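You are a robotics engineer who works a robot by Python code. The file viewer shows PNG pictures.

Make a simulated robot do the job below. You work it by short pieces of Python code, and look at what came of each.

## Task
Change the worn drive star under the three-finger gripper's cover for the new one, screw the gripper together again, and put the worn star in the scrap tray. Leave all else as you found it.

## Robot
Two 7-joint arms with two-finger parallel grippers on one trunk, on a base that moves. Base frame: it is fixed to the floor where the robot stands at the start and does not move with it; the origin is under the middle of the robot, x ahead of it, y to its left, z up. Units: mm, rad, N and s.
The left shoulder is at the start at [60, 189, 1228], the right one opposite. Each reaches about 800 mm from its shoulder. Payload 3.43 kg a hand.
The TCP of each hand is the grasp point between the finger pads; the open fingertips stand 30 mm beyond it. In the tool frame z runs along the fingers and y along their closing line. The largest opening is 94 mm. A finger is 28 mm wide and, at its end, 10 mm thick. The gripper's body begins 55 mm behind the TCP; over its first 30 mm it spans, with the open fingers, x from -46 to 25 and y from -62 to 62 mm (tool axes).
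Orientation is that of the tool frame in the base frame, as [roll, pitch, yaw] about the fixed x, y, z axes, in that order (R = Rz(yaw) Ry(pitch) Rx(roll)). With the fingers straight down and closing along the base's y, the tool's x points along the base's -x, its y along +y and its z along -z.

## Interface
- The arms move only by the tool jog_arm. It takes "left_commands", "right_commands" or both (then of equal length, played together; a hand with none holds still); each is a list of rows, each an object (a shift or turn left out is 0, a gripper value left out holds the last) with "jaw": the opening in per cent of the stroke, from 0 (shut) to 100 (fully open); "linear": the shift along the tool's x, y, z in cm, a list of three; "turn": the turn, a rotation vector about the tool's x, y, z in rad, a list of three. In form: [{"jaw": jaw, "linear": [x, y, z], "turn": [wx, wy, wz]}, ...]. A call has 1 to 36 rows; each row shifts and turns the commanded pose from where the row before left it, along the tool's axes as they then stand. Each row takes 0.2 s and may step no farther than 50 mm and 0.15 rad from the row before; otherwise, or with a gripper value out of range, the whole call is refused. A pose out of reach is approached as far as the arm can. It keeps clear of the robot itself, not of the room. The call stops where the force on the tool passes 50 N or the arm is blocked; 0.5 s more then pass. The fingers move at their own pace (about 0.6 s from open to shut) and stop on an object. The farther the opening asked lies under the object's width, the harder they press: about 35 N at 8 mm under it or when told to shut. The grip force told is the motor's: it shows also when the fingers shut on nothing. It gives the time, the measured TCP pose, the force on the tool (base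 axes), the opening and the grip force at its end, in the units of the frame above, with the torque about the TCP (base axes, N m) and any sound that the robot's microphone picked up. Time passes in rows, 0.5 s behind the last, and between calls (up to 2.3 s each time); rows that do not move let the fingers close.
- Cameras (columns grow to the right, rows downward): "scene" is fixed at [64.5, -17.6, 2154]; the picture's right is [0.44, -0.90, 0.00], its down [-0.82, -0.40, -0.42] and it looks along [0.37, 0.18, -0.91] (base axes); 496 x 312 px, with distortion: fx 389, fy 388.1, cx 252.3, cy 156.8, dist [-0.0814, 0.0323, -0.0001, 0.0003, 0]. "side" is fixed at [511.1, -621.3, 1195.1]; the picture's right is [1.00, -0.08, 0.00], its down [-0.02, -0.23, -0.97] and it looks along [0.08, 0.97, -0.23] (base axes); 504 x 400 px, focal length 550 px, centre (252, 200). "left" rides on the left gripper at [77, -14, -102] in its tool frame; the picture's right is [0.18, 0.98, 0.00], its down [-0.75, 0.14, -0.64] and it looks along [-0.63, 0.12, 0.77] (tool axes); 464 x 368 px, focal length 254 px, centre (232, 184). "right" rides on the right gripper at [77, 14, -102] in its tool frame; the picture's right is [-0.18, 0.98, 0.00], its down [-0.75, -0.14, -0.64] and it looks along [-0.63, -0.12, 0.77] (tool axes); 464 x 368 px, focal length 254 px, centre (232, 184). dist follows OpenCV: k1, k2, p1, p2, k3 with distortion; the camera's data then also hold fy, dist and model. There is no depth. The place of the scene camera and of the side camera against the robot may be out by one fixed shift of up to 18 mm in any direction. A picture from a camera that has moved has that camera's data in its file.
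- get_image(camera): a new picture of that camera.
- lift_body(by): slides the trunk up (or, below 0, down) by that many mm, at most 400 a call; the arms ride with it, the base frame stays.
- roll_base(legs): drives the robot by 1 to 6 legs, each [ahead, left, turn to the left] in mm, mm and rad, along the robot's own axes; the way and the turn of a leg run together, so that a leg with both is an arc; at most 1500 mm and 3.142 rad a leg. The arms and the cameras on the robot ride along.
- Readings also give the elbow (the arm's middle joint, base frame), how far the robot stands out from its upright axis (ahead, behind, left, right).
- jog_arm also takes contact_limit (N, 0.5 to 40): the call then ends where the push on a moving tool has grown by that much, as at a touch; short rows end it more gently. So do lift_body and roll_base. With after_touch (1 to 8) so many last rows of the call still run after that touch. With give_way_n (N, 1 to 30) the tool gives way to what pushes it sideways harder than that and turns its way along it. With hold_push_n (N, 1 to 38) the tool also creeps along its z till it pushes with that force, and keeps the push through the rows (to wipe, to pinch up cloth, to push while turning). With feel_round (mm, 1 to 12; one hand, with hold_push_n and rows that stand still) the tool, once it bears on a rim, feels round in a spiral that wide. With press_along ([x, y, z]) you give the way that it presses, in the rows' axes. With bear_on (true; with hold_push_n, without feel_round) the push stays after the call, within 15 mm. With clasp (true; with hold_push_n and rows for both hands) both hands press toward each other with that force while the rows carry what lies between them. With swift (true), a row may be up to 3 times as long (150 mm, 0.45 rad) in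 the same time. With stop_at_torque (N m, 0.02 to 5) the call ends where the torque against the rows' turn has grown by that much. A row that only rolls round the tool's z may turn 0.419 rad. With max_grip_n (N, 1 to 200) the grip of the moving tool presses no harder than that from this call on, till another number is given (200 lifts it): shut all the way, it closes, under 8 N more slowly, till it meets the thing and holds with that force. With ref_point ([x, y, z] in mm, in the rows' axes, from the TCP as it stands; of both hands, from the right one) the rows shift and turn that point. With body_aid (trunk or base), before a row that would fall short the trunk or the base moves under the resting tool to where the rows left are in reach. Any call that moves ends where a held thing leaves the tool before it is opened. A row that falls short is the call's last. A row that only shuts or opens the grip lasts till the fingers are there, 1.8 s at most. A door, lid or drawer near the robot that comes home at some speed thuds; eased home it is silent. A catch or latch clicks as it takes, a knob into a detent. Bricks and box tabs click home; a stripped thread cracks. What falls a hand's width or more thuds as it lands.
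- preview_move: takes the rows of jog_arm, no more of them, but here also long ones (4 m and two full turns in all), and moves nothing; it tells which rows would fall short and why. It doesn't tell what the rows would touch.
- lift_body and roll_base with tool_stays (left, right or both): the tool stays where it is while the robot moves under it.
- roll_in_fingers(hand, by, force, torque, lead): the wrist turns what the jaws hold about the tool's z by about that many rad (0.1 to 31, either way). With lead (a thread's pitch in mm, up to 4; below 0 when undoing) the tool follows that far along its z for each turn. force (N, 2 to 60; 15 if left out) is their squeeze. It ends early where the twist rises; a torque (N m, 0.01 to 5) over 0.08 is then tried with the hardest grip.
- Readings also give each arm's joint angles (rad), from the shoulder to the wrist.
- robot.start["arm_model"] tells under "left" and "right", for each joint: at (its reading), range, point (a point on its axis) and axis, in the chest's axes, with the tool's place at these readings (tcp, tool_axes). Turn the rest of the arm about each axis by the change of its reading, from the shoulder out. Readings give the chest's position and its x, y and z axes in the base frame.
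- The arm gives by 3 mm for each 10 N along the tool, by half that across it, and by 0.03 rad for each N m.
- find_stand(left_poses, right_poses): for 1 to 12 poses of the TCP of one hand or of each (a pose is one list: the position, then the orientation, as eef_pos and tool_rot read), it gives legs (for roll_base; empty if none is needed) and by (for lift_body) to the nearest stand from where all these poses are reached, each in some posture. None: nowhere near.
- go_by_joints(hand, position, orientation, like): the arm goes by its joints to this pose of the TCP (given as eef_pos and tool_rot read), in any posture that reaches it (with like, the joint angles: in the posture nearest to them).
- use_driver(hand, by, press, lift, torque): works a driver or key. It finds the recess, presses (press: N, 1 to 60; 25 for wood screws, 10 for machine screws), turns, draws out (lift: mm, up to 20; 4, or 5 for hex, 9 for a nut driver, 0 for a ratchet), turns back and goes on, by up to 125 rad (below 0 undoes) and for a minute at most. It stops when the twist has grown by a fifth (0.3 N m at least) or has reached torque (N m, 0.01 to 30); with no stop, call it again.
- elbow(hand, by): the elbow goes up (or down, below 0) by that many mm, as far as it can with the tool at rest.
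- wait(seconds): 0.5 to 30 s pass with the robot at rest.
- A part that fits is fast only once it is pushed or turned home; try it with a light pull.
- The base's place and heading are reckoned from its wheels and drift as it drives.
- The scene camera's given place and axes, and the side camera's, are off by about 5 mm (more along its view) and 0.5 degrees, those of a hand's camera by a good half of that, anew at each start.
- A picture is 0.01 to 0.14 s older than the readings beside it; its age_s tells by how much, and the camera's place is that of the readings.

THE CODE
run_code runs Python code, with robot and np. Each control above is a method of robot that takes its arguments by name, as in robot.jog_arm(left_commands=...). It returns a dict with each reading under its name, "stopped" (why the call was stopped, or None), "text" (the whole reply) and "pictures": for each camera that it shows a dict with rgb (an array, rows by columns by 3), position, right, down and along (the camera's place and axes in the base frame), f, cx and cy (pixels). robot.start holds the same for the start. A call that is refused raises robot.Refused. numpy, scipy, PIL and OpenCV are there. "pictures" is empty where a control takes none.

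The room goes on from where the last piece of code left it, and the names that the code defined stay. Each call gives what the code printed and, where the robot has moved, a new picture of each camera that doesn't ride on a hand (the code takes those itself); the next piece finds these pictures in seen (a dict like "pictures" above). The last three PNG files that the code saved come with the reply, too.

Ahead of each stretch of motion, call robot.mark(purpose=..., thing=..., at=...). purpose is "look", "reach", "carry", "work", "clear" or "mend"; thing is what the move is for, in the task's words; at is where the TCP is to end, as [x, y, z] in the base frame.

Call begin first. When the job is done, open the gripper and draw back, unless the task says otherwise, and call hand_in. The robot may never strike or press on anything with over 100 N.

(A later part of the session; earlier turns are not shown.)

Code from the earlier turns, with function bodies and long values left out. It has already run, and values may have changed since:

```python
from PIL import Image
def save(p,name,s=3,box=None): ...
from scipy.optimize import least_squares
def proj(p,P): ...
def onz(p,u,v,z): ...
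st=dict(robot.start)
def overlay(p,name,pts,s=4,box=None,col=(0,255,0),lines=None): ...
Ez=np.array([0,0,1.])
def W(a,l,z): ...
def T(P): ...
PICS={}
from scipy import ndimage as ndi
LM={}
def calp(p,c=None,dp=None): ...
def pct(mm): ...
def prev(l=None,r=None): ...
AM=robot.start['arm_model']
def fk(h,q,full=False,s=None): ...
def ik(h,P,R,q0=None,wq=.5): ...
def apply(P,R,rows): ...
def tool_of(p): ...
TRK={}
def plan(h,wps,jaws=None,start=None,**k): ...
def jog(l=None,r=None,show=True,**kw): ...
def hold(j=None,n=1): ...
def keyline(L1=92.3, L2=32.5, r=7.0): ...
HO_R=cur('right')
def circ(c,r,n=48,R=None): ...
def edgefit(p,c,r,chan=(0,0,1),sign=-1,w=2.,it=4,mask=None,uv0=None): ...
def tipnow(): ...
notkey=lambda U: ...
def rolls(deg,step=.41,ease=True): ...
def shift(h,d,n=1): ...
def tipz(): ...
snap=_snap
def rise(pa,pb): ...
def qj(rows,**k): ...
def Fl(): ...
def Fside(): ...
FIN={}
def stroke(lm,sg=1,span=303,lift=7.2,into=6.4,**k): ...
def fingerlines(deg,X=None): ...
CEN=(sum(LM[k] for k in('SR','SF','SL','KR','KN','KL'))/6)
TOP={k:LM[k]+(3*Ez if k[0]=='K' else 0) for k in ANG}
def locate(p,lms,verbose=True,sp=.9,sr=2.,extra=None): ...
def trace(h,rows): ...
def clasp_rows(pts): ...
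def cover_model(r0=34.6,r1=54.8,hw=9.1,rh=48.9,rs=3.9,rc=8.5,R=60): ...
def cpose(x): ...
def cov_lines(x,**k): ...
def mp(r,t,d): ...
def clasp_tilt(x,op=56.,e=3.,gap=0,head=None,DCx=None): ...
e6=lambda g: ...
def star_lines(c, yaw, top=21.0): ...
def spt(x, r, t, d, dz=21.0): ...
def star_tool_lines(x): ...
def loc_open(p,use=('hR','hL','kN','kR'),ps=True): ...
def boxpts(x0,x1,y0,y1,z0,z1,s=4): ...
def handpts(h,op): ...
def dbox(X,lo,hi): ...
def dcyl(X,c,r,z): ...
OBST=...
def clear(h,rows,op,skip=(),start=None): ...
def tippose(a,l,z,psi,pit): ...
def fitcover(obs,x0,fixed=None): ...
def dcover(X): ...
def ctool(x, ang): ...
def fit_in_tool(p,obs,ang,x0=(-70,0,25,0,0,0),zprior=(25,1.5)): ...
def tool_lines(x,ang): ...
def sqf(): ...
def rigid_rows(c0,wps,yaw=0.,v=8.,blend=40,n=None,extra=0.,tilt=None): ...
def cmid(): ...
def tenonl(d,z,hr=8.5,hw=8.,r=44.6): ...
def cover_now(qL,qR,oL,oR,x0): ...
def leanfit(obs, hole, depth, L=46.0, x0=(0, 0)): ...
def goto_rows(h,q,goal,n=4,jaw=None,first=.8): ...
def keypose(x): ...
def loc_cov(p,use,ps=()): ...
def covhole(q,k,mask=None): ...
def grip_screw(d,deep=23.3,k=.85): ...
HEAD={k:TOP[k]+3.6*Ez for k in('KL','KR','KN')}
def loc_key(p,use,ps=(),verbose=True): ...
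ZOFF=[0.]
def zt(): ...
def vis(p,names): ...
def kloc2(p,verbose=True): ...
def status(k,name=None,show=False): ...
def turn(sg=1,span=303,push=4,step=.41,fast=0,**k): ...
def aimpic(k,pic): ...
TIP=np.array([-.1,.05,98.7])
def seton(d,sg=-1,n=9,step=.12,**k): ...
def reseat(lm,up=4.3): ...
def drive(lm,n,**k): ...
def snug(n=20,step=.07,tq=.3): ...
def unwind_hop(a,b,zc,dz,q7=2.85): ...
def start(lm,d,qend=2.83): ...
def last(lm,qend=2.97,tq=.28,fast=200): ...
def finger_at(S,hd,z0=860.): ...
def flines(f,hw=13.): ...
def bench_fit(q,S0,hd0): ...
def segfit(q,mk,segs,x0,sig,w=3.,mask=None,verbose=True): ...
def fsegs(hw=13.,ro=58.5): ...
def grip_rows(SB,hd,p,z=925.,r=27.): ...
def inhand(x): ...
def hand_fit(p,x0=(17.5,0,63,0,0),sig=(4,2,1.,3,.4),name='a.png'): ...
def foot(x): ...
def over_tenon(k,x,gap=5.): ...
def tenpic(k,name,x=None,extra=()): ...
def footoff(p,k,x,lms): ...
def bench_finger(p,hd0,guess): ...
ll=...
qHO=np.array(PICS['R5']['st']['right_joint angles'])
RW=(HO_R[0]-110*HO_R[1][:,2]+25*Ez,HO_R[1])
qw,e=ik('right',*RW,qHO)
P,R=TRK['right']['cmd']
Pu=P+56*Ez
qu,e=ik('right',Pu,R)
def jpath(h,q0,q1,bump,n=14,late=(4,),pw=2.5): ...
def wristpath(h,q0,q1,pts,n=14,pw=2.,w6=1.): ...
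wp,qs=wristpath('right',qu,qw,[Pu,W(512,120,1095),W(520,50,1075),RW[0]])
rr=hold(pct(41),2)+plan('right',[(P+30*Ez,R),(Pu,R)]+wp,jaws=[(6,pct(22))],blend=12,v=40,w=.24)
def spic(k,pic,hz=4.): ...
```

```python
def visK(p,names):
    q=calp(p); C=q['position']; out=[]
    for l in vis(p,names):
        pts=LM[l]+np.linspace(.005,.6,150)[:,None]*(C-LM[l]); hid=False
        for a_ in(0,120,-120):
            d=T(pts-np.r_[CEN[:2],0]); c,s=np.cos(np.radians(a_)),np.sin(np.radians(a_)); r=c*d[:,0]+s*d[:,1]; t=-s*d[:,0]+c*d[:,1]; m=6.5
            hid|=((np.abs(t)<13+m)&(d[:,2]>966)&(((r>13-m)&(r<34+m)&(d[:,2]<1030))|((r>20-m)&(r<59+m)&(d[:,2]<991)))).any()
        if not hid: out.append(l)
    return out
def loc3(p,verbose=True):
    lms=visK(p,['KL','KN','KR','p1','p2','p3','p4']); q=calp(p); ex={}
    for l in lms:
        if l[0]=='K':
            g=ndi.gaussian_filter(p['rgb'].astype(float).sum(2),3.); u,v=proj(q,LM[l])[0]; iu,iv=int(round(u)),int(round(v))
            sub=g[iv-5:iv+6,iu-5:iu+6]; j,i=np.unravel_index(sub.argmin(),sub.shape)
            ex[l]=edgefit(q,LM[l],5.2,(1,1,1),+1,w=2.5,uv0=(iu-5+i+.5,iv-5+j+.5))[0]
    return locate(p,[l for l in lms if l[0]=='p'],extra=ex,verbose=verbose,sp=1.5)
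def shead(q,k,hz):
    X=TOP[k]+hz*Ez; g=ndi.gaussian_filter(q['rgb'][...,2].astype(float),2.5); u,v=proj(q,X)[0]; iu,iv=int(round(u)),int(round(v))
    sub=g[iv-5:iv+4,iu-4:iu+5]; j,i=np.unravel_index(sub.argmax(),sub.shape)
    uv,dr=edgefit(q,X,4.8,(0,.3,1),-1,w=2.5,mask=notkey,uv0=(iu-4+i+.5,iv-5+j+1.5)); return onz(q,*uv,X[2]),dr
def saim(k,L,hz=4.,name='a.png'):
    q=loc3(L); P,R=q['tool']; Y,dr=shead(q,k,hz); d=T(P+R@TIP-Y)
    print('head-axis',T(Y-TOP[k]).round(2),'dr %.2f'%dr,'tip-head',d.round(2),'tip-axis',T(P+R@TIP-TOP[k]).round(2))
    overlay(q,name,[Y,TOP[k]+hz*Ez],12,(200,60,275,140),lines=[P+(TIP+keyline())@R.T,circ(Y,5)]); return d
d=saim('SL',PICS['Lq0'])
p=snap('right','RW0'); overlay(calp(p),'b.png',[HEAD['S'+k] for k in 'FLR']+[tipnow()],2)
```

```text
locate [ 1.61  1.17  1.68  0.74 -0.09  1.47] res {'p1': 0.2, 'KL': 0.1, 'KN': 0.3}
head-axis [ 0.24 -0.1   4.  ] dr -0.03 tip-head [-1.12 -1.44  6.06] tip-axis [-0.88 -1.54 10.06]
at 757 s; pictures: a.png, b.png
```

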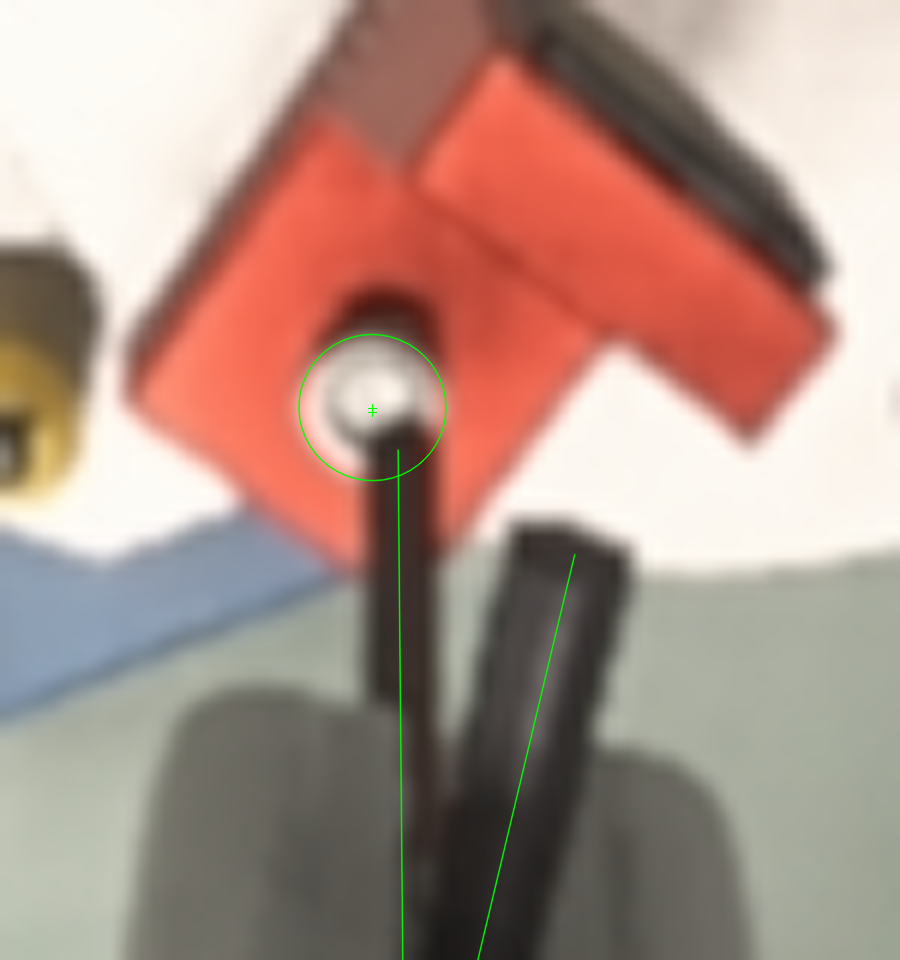

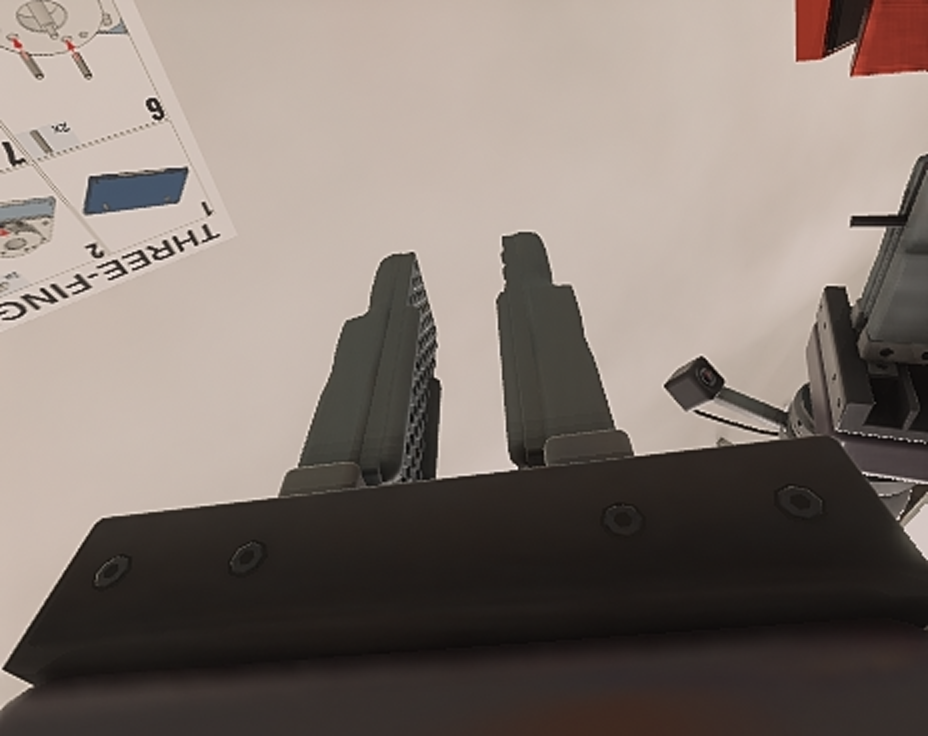

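```python
BUSY={'SL','SF','SR'}
def status(k,name=None):
    L=snap('left',name,n=4); q=loc3(L,False); P,R=q['tool']; d=T(P+R@TIP-TOP[k]); print('   located tip-TOP',d.round(2)); return L,d
def reseat(lm,up=4.3):
    L=snap('left'); q=loc3(L,False); P,R=q['tool']; tip=P+R@TIP; Y,dr=shead(q,lm,tip[2]-TOP[lm][2]); d=T(tip-Y); d1=T(tip-TOP[lm]); print('   located',d1.round(2),'seen',d.round(2))
    d=.65*d+.35*d1
    qj([{'linear':[0,0,-up/10]}]+shift('left',W(-d[0],-d[1],0))+[{'linear':[0,0,up/20]}]*2)
    print('  reseat: F',Fl().round(1),'z',tipz().round(1)); return Fl()[2]<7.5
for k in('SL','SF','SR'): FIN.pop(k,None)
ZOFF[0]=HEAD['SL'][2]+6.06-tipz()[:2].mean()
robot.mark(purpose='work',thing='tighten the left finger\'s screw with the key',at=(TOP['SL']+96*Ez).tolist())
ok=start('SL',np.array([-1.1,-1.45,6.06]),qend=2.86)
La,d=status('SL','Lq1'); print('zt',zt())
saim('SL',La,3.1);
```

```text
on: F [1.1 0.2 1.1] side [0.7 0.1] z 997.4 | end: F [0.8 1.  2.3] side [1.1 0.8] Mz -0.01 z [993.8 992.9 992.7] mean 993.34 tip [485.4 224.5] q7 -2.864 op 4.5 t 761.3  
   located tip-TOP [-0.1   0.35 -1.52]
zt 993.7852556577836
locate [ 1.78  2.14  1.59 -2.56  7.43 -3.29] res {'p4': 2.3, 'KL': 0.4}
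head-axis [0.71 0.56 3.1 ] dr -0.07 tip-head [-0.81 -0.2  -4.62] tip-axis [-0.1   0.35 -1.52]
at 761 s; pictures: scene, side, a.png
```

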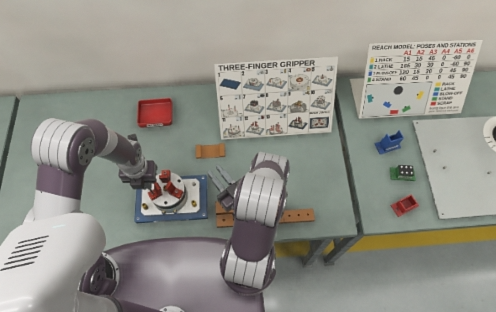

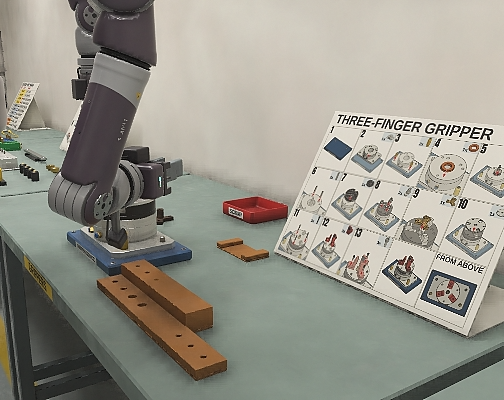

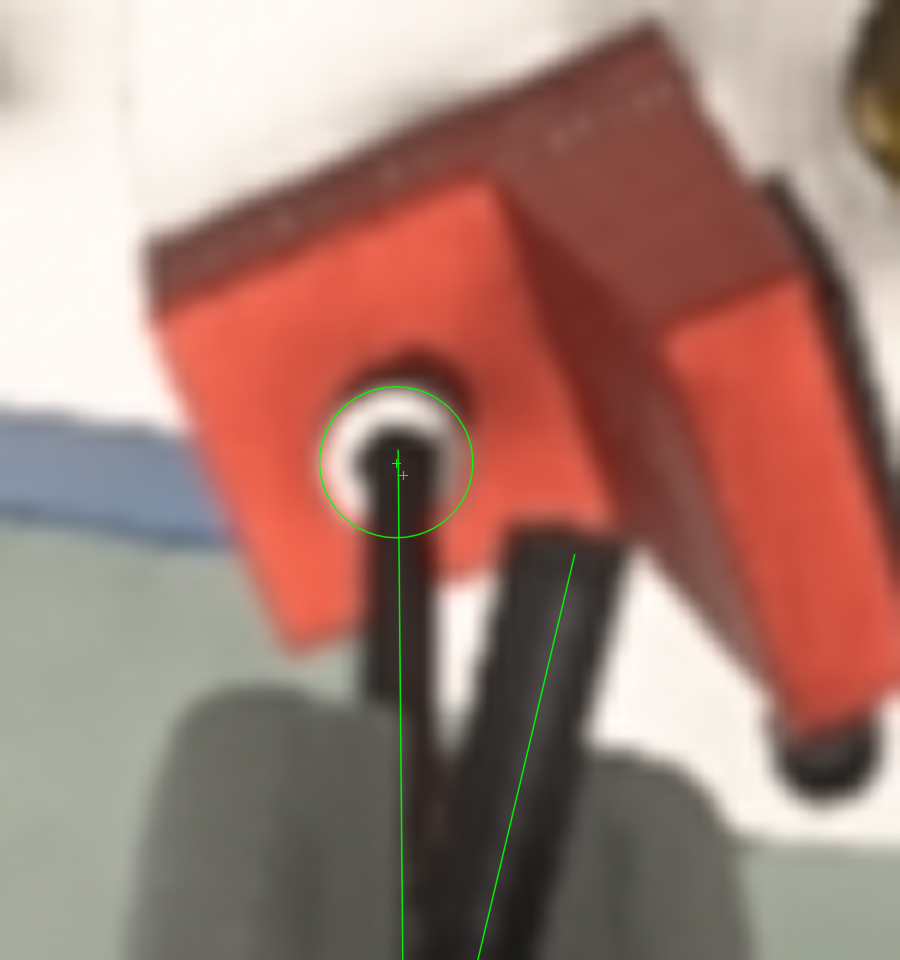

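```python
n=drive('SL',3); print(n)
if n==3: print(last('SL'))
L=spic('SL','Lq2',0.)
p=snap('right','RW1'); save(p,'c.png',5,(364,0,464,120))
```

```text
in: F [0.3 0.4 1.5] side [ 0.1 -0.1] z [993.5 993.6 993.4]  | end: F [1.3 0.5 5.5] side [1.  0.5] Mz 0.0 z [993.  992.9 992.1] mean 992.94 tip [485.5 225.4] q7 -2.869 op 4.5 t 768.7  
      rise -0.40
  in: F [-0.2  0.8  0.7] side [0.1 0.6] z [993.6 993.5 992.1]  | end: F [0.7 0.4 2.8] side [0.8 0.6] Mz 0.02 z [992.1 991.8 991.1] mean 991.93 tip [484.5 225. ] q7 -2.88 op 4.5 t 776.2  
      rise -0.90
  in: F [0.6 0.6 1.7] side [0.3 0. ] z [992.1 991.7 991.6]  | end: F [0.8 0.4 2.8] side [0.3 0.6] Mz -0.02 z [990.2 990.3 990.8] mean 990.26 tip [485.6 224.7] q7 -2.88 op 4.5 t 783.5  
      rise -0.80
3
  in: F [ 0.   1.8 11.4] side [-0.3  1.2] z [994.  993.8 995.8]    located [-0.96  0.98  1.29] seen [-1.19  0.99  0.  ]
  reseat: F [-1.5  0.6  0.1] z [990.  990.1 991.6]
 | end: F [-0.8  1.2  2.9] side [-1.3  0.5] Mz 0.19 z [990.5 990.1 990.5] mean 990.31 tip [484.4 224. ] q7 -2.957 op 4.5 t 794.5  
True
at 795 s; pictures: scene, side, a.png, b.png, c.png
```

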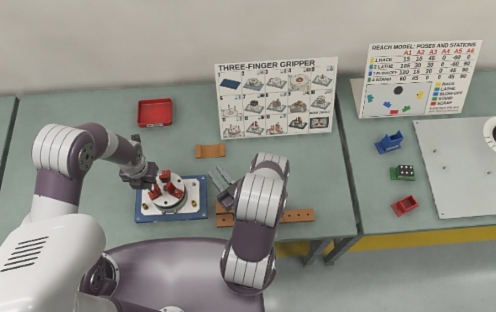

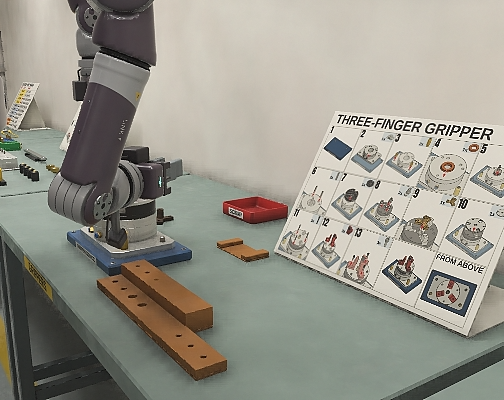

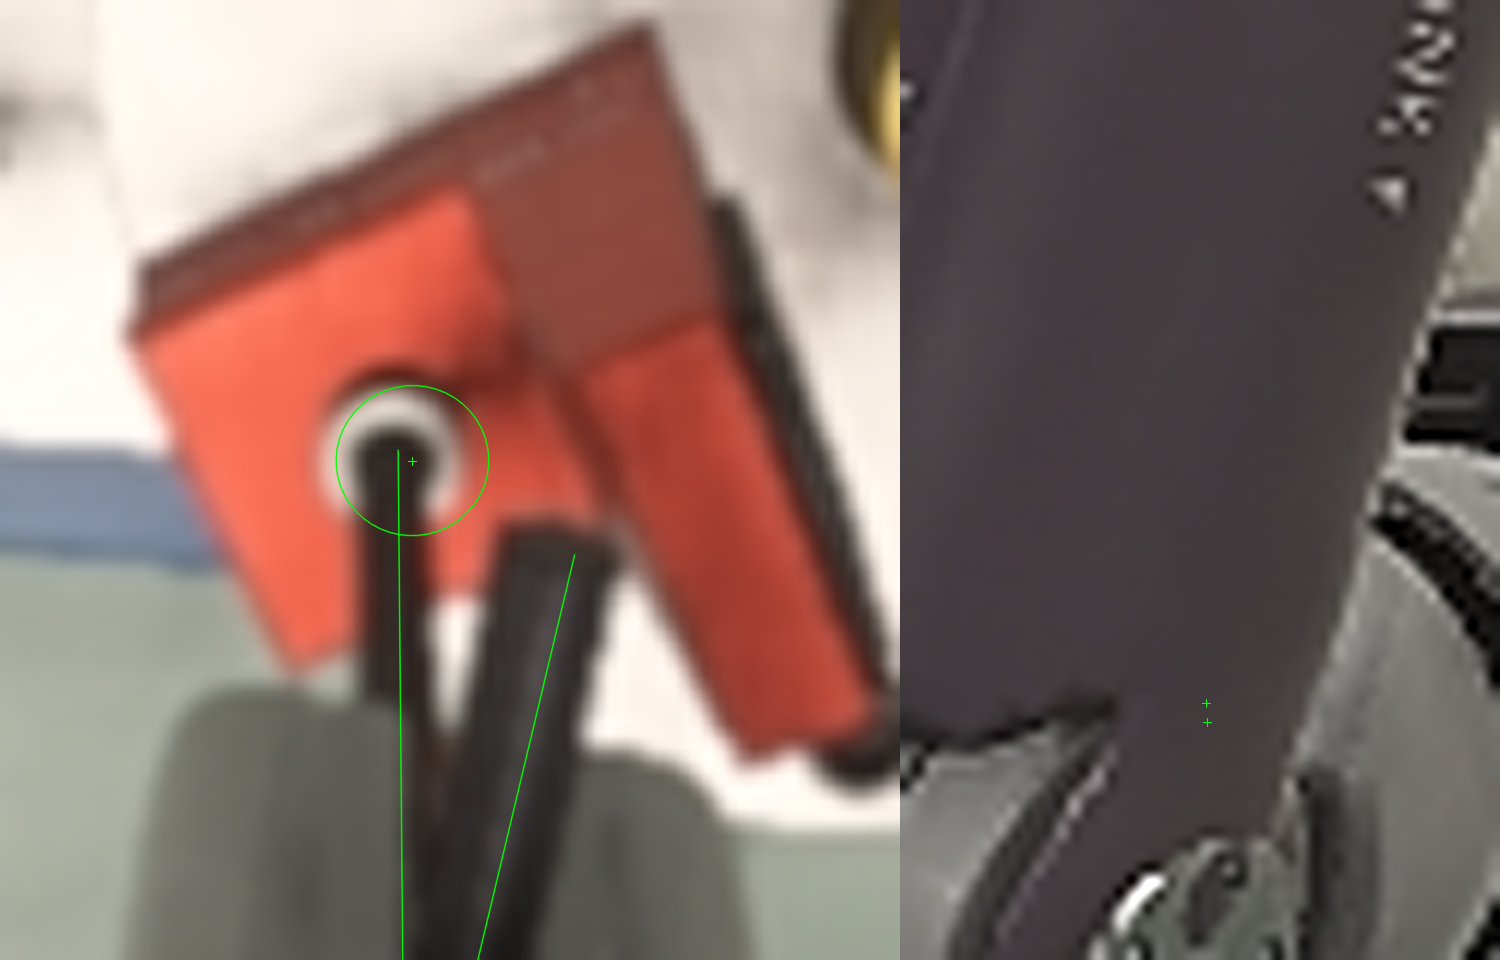

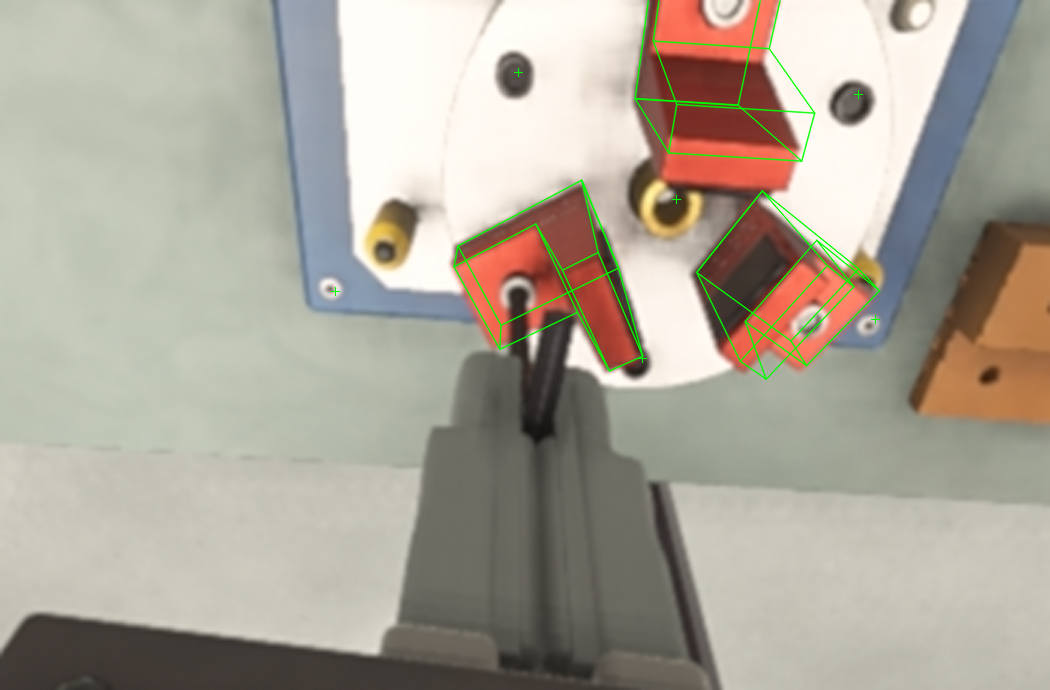

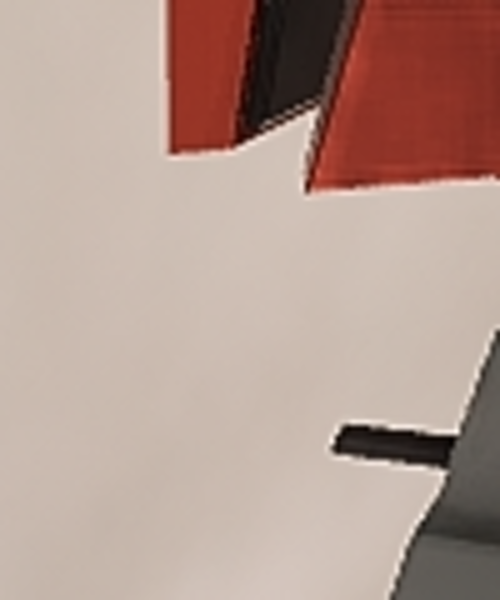

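```python
def topup(lm,deg=61.5):
    f=Fside(); c=np.clip(.3*f,-.6,.6); R=TRK['left']['cmd'][1]
    rows=[{'linear':[0,0,-.05],'turn':[0,0,-.035]},{'linear':[0,0,-.31]},{'linear':(R.T@W(c[0],c[1],3.1)/10).tolist()}]+rolls(deg-2)+[{'linear':[0,0,.195]}]*3
    qj(rows,ref_point=TIP.tolist()); print('  in: F',Fl().round(1),'side',Fside().round(1),'z',tipz().round(1),'q7',st['left_joint angles'][6])
    if Fl()[2]>7.5 and not reseat(lm): return None
    n=int((st['left_joint angles'][6]+2.97)/.09)
    r=qj([{'turn':[0,0,.09]}]*n,ref_point=TIP.tolist(),hold_push_n=4,stop_at_torque=.29)
    print('  snug: n',n,'F',Fl().round(1),'M',T(st['left_wrist_torque']),'q7',st['left_joint angles'][6],'z',tipz().round(1),'op',st['left_opening'],'t',r['t'],r['stopped'] or '',r.get('sound',''))
    return r
r=topup('SL')
```

```text
in: F [-0.1  1.7  5.8] side [-0.5  0.9] z [992.5 992.2 993.7] q7 -1.888
  snug: n 12 F [-0.5  1.8  1.8] M [0.08 0.01 0.3 ] q7 -2.969 z [991.  991.3 993. ] op 4.2 t 801.2
at 801 s; pictures: scene, side
```

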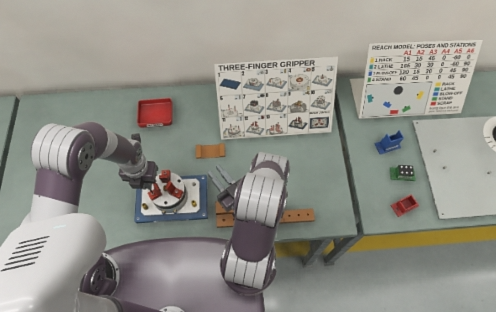

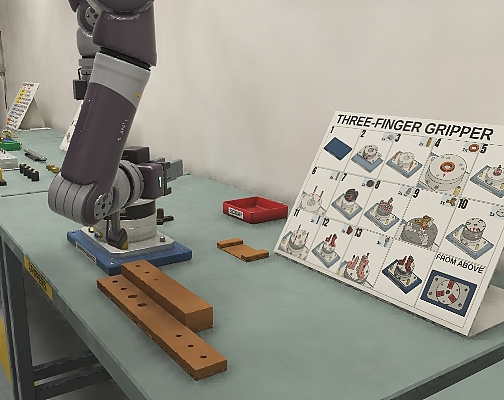

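```python
rows=unwind_hop('SL','SR',1007,8.5,q7=2.93)
print(trace('left',rows).round(0).T); prev(rows,None)
robot.mark(purpose='reach',thing='key to the near right finger\'s screw',at=(HEAD['SR']+101*Ez).tolist())
r=jog(rows,None,swift=True)
L=spic('SR','Lr0'); d=saim('SR',L)
```

```text
[[ 486.  486.  485.  484.  480.  475.  471.  466.  462.  461.  460.  460.  460.  459.  460.  462.  466.  470.  475.  479.  483.  484.  484.]
 [ 223.  223.  223.  223.  220.  217.  213.  210.  206.  200.  195.  189.  183.  178.  172.  167.  163.  159.  155.  152.  148.  146.  146.]
 [1091. 1093. 1098. 1103. 1106. 1106. 1106. 1106. 1106. 1106. 1106. 1106. 1106. 1106. 1106. 1106. 1106. 1106. 1106. 1106. 1106. 1103. 1101.]]
23 0 every row is in reach
t 806.1 stopped: None {}
  left [ 484.86  148.13 1100.36] tilt [-1. -7.] psi 135.0 | -cmd [ 0.2  0.8 -0.1] | F [0.3 0.2 0.7] M [-0.04 -0.   -0.02] op 4.1 gf 35.2 q [-0.518, 0.311, 0.531, 1.885, 0.017, 0.41, 2.85]
locate [0.52 1.15 0.02 0.25 0.16 0.43] res {'p1': 0.0, 'p3': 0.1, 'KR': 0.0}
head-axis [ 1.17 -0.1   4.  ] dr -0.69 tip-head [-1.54  0.98  4.73] tip-axis [-0.37  0.88  8.73]
at 806 s; pictures: scene, side, b.png, a.png
```

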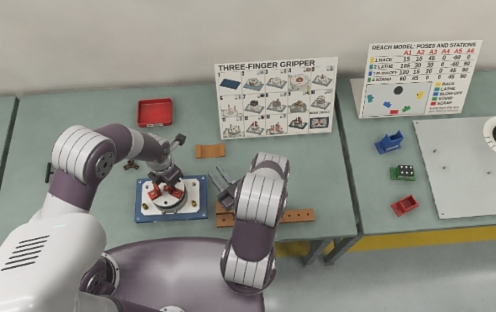

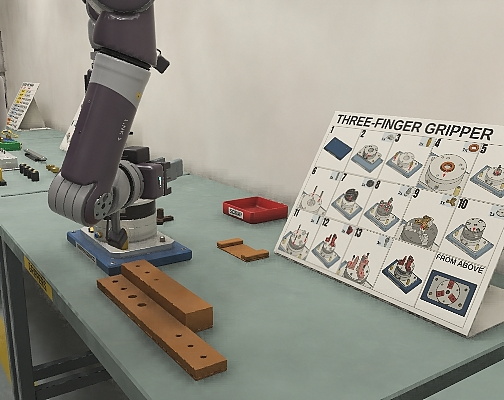

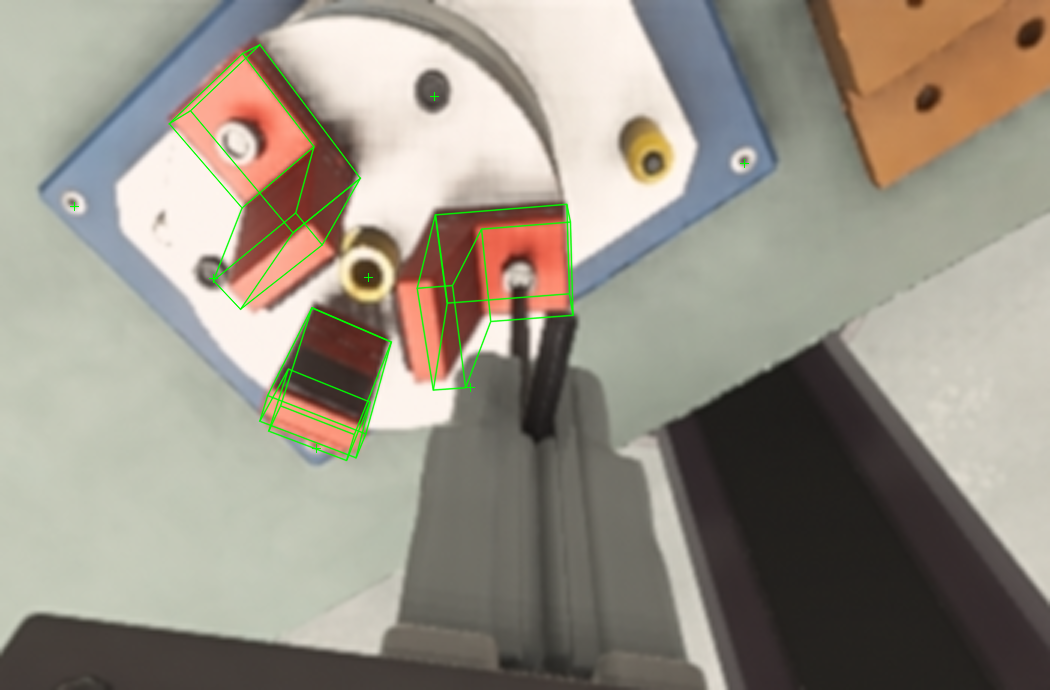

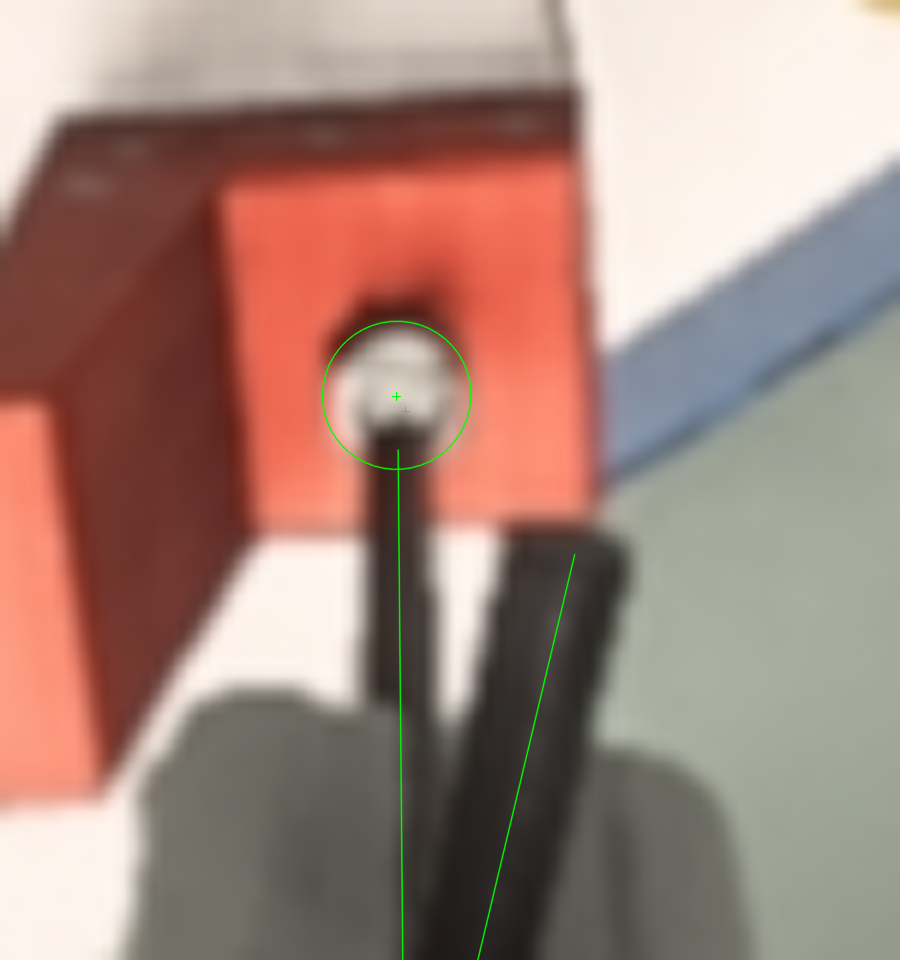

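```python
ZOFF[0]=HEAD['SR'][2]+4.73-tipz()[:2].mean()
robot.mark(purpose='work',thing='tighten the near right finger\'s screw with the key',at=(TOP['SR']+96*Ez).tolist())
ok=start('SR',np.array([-1.3,1.0,4.8]),qend=2.88)
La,d=status('SR','Lr1'); print('zt',zt())
saim('SR',La,3.1);
```

```text
on: F [-0.3  0.6  0.6] side [0.  0.5] z 998.1 | end: F [1.1 0.3 2.4] side [0.8 0.4] Mz 0.02 z [996.1 996.4 996.1] mean 996.23 tip [485.1 147.3] q7 -2.88 op 4.1 t 810.6  
   located tip-TOP [ 0.09 -0.2   2.33]
zt 996.6175731610674
locate [ 1.53  0.38  1.17 -2.48 -0.57  4.42] res {'p1': 0.7, 'KL': 0.3, 'KR': 0.3}
head-axis [0.56 0.29 3.1 ] dr -0.20 tip-head [-0.48 -0.49 -0.77] tip-axis [ 0.09 -0.2   2.33]
at 811 s; pictures: scene, side, a.png
```

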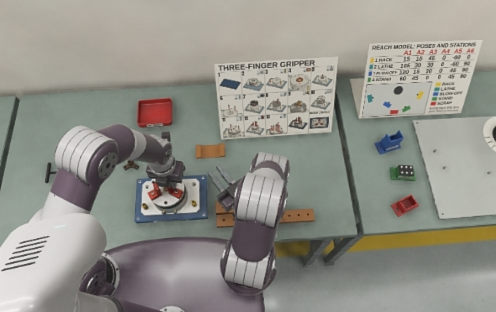

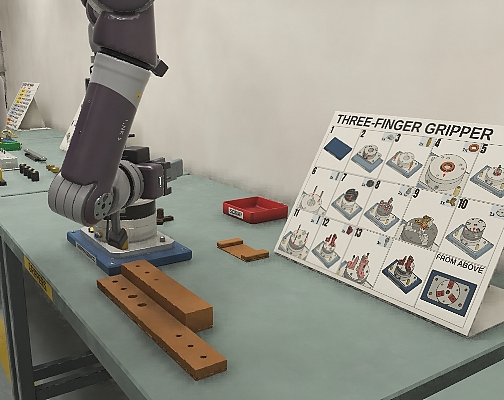

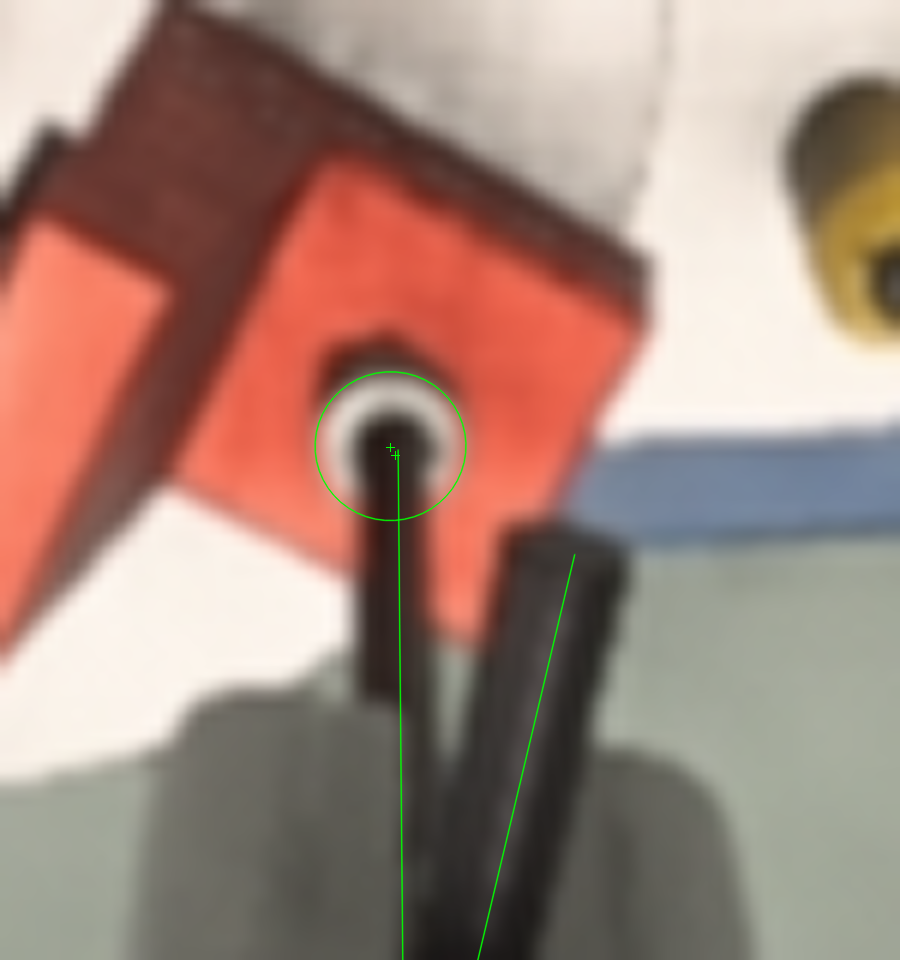

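```python
ok=stroke('SR',-1,span=325,lift=5.5,into=5.2,push=5,stop_at_torque=.1)
Lb,d=status('SR','Lr2'); print('rise',rise(La,Lb),'zt',zt())
saim('SR',Lb,2.2);
```

```text
in: F [-0.9  0.   3.5] side [-1.1  0.1] z [995.9 996.5 997.8]  | end: F [-0.7 -0.1  4.7] side [-0.6  0.1] Mz -0.04 z [996.7 996.4 996.8] mean 996.53 tip [484.4 145.5] q7 -2.878 op 4.1 t 818.7  
   located tip-TOP [-0.9  -1.17  2.54]
rise 0.16068818731218926 zt 996.9203018260039
locate [ 0.01  0.93  0.75 -0.86  0.04  3.42] res {'p1': 0.2, 'KL': 0.3, 'KR': 0.2}
head-axis [0.42 0.26 2.2 ] dr -0.07 tip-head [-1.32 -1.43  0.34] tip-axis [-0.9  -1.17  2.54]
at 819 s; pictures: scene, side, a.png
```

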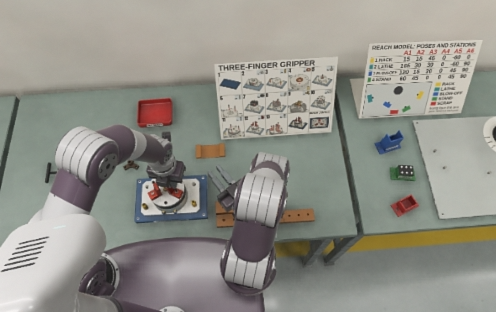

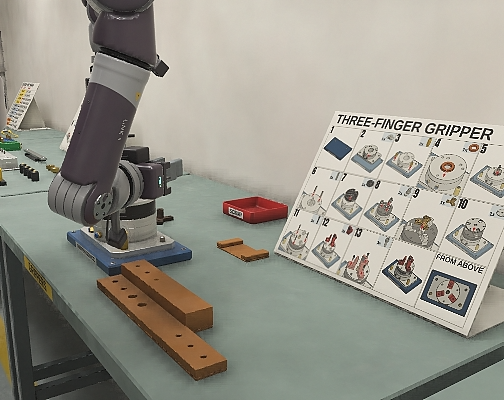

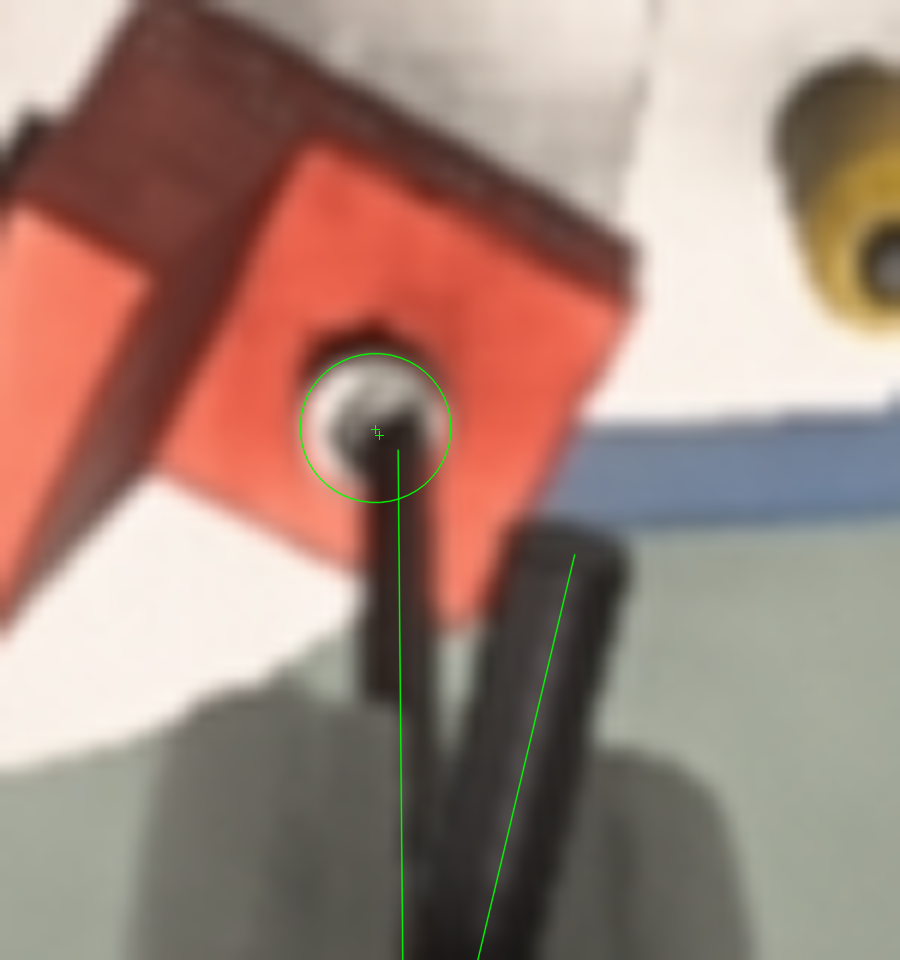

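```python
R=TRK['left']['cmd'][1]
qj([{'linear':[0,0,-.25]},{'linear':(R.T@W(1.1,1.2,2.3)/10).tolist()}]+rolls(327),ref_point=TIP.tolist())
L=snap('left','Lr3',n=8); d=saim('SR',L,2.5); print(st['left_joint angles'][6])
```

```text
locate [  3.25   0.16  -0.54   0.82  13.42 -10.63] res {'p1': 0.5, 'p3': 0.2, 'KR': 0.3}
head-axis [ 0.78 -0.17  2.5 ] dr -0.25 tip-head [-0.85  0.57  3.41] tip-axis [-0.07  0.41  5.91]
2.826
at 823 s; pictures: scene, side, a.png
```

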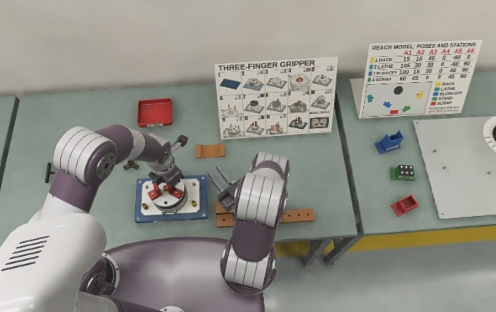

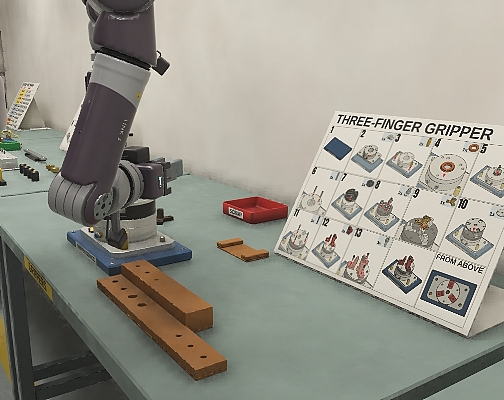

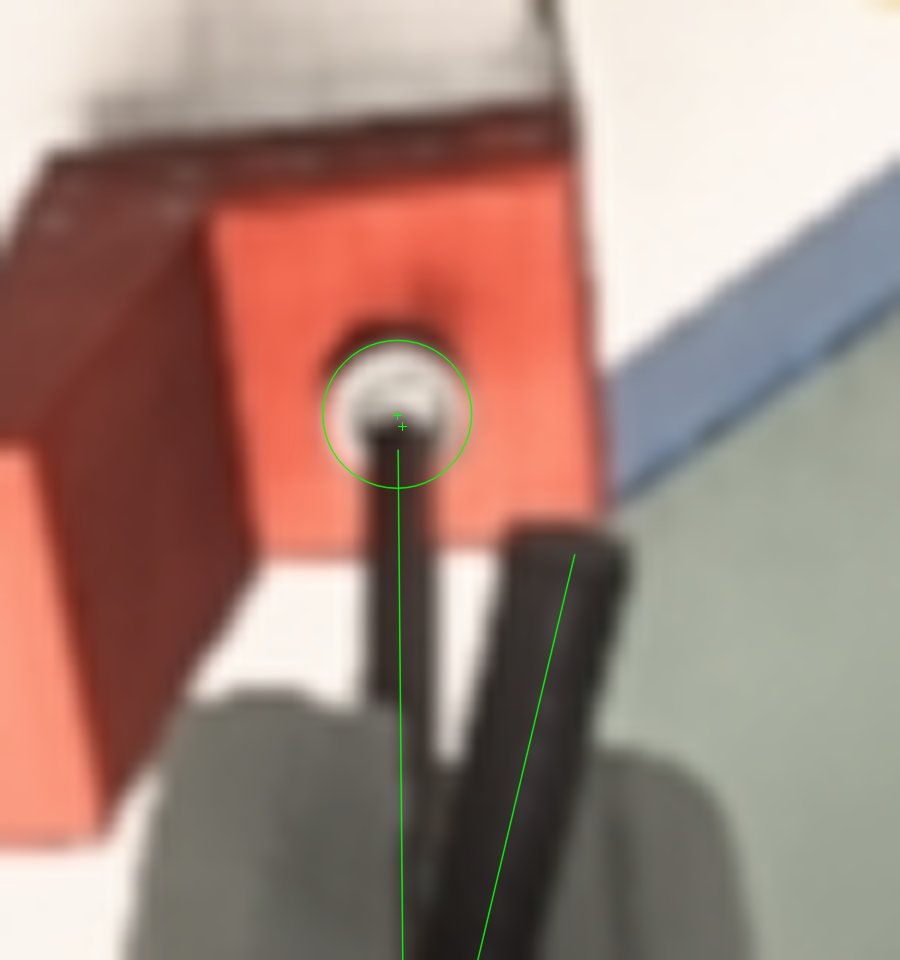

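```python
TOP['SR']=TOP['SR']+W(.5,.1,0)
ZOFF[0]=TOP['SR'][2]+5.9-tipz()[:2].mean()
ok=start('SR',np.array([-.85,.55,3.9]),qend=2.88)
Lc,d=status('SR','Lr4'); print('rise',rise(Lb,Lc),'zt',zt())
saim('SR',Lc,1.4);
```

```text
on: F [-0.1  0.7  0.2] side [-0.2  0.6] z 995.5 | end: F [-0.   2.6  4.5] side [-0.1  2.1] Mz 0.03 z [991.3 991.3 992.2] mean 991.28 tip [485.6 146.3] q7 -2.852 op 4.1 t 827.0  
   located tip-TOP [-0.64 -0.6  -1.3 ]
rise -4.494887494657519 zt 991.0742786616262
locate [ 0.14  0.99 -0.38  0.06 -2.9   2.1 ] res {'p1': 0.2, 'KL': 0.3, 'KR': 0.2}
head-axis [-0.33 -0.24  1.4 ] dr -0.14 tip-head [-0.31 -0.36 -2.7 ] tip-axis [-0.64 -0.6  -1.3 ]
at 827 s; pictures: scene, side, a.png
```

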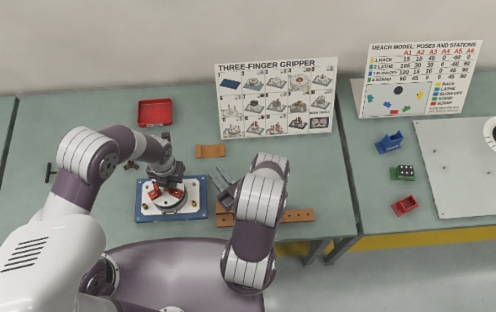

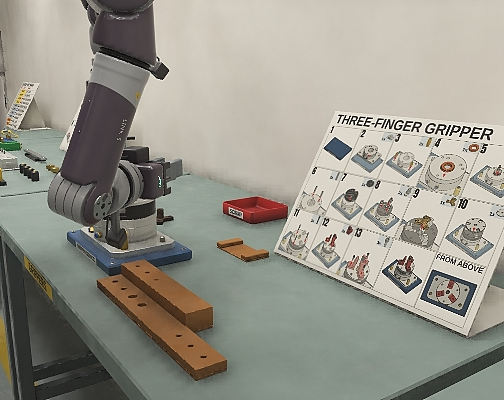

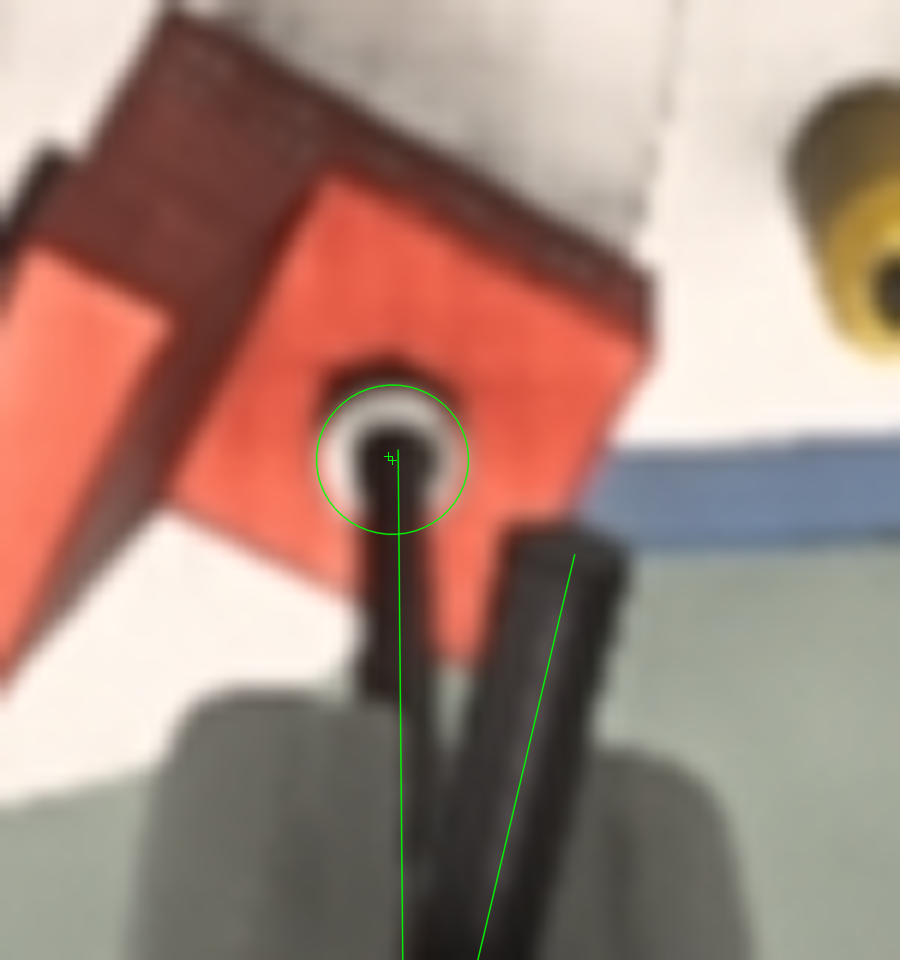

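```python
FIN['SR']=np.array([-.3,1.0])
n=drive('SR',1); print(n)
if n==1: print(last('SR',tq=.29))
L,d=status('SR','Lr5')
```

```text
in: F [-1.3 -0.3  2.5] side [-0.9  0.8] z [991.3 991.4 992.7]  | end: F [0.1 0.8 2. ] side [0. 1.] Mz 0.01 z [989.8 990.4 991.5] mean 990.11 tip [484.7 147.2] q7 -2.876 op 4.1 t 834.5  
      rise -0.82
1
  in: F [-0.5  0.6  1.2] side [-0.5 -0. ] z [989.8 990.3 991.4]  | end: F [-0.7 -0.3  2.6] side [-0.1 -0.1] Mz 0.08 z [990.  990.2 990.5] mean 990.11 tip [485.4 147.8] q7 -2.936 op 4.1 t 843.9  
True
   located tip-TOP [-0.25  0.71 -3.09]
at 844 s; pictures: scene, side
```

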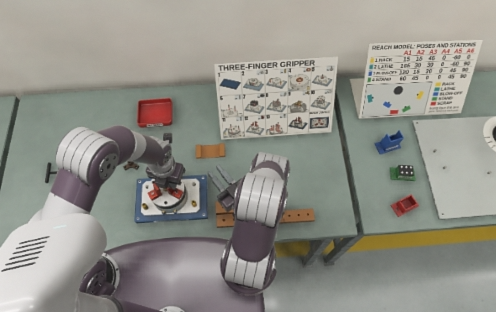

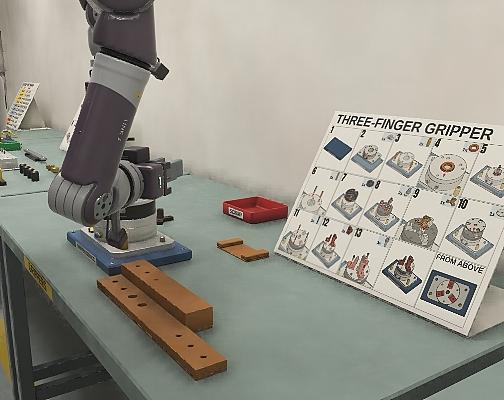

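```python
r=topup('SR',121.5)
```

```text
in: F [-1.1  2.   7.8] side [-0.8  1.8] z [993.4 992.7 993.5] q7 -0.829
   located [-0.57 -0.08 -0.81] seen [0.04 0.21 0.  ]
  reseat: F [-1.3 -0.5  8.2] z [993.4 992.9 993.4]
at 848 s; pictures: scene, side
```

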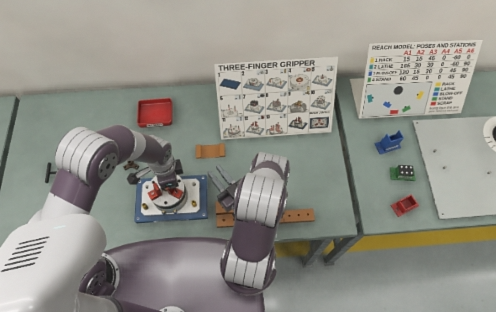

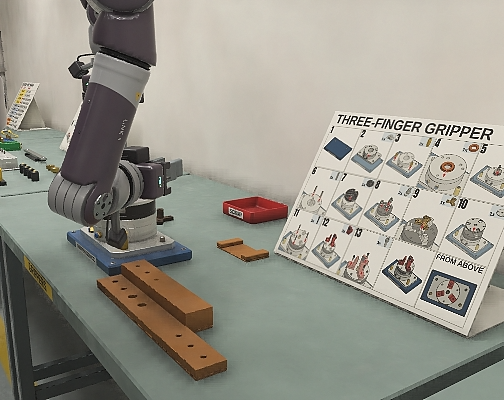

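```python
r=qj([{'turn':[0,0,-.03]}]*3+hold(None,1),ref_point=TIP.tolist(),hold_push_n=6); print('F',Fl().round(1),'z',tipz().round(1),'q7',st['left_joint angles'][6])
def pull(tq=.29,step=.1):
    n=min(36,int((st['left_joint angles'][6]+2.97)/step))
    r=qj([{'turn':[0,0,step]}]*n,ref_point=TIP.tolist(),hold_push_n=5,stop_at_torque=tq)
    print('  snug: n',n,'F',Fl().round(1),'M',T(st['left_wrist_torque']),'q7',st['left_joint angles'][6],'z',tipz().round(1),'op',st['left_opening'],'t',r['t'],r['stopped'] or '',r.get('sound',''))
    return r
r=pull()
L,d=status('SR','Lr6')
```

```text
F [-1.  -0.6  5. ] z [988.8 989.2 990.7] q7 -0.757
  snug: n 22 F [-1.1 -1.8  5.1] M [-0.14  0.07  0.32] q7 -2.943 z [990.  989.8 990.7] op 4.5 t 853.6  
   located tip-TOP [-0.4   0.23 -4.05]
at 854 s; pictures: scene, side
```

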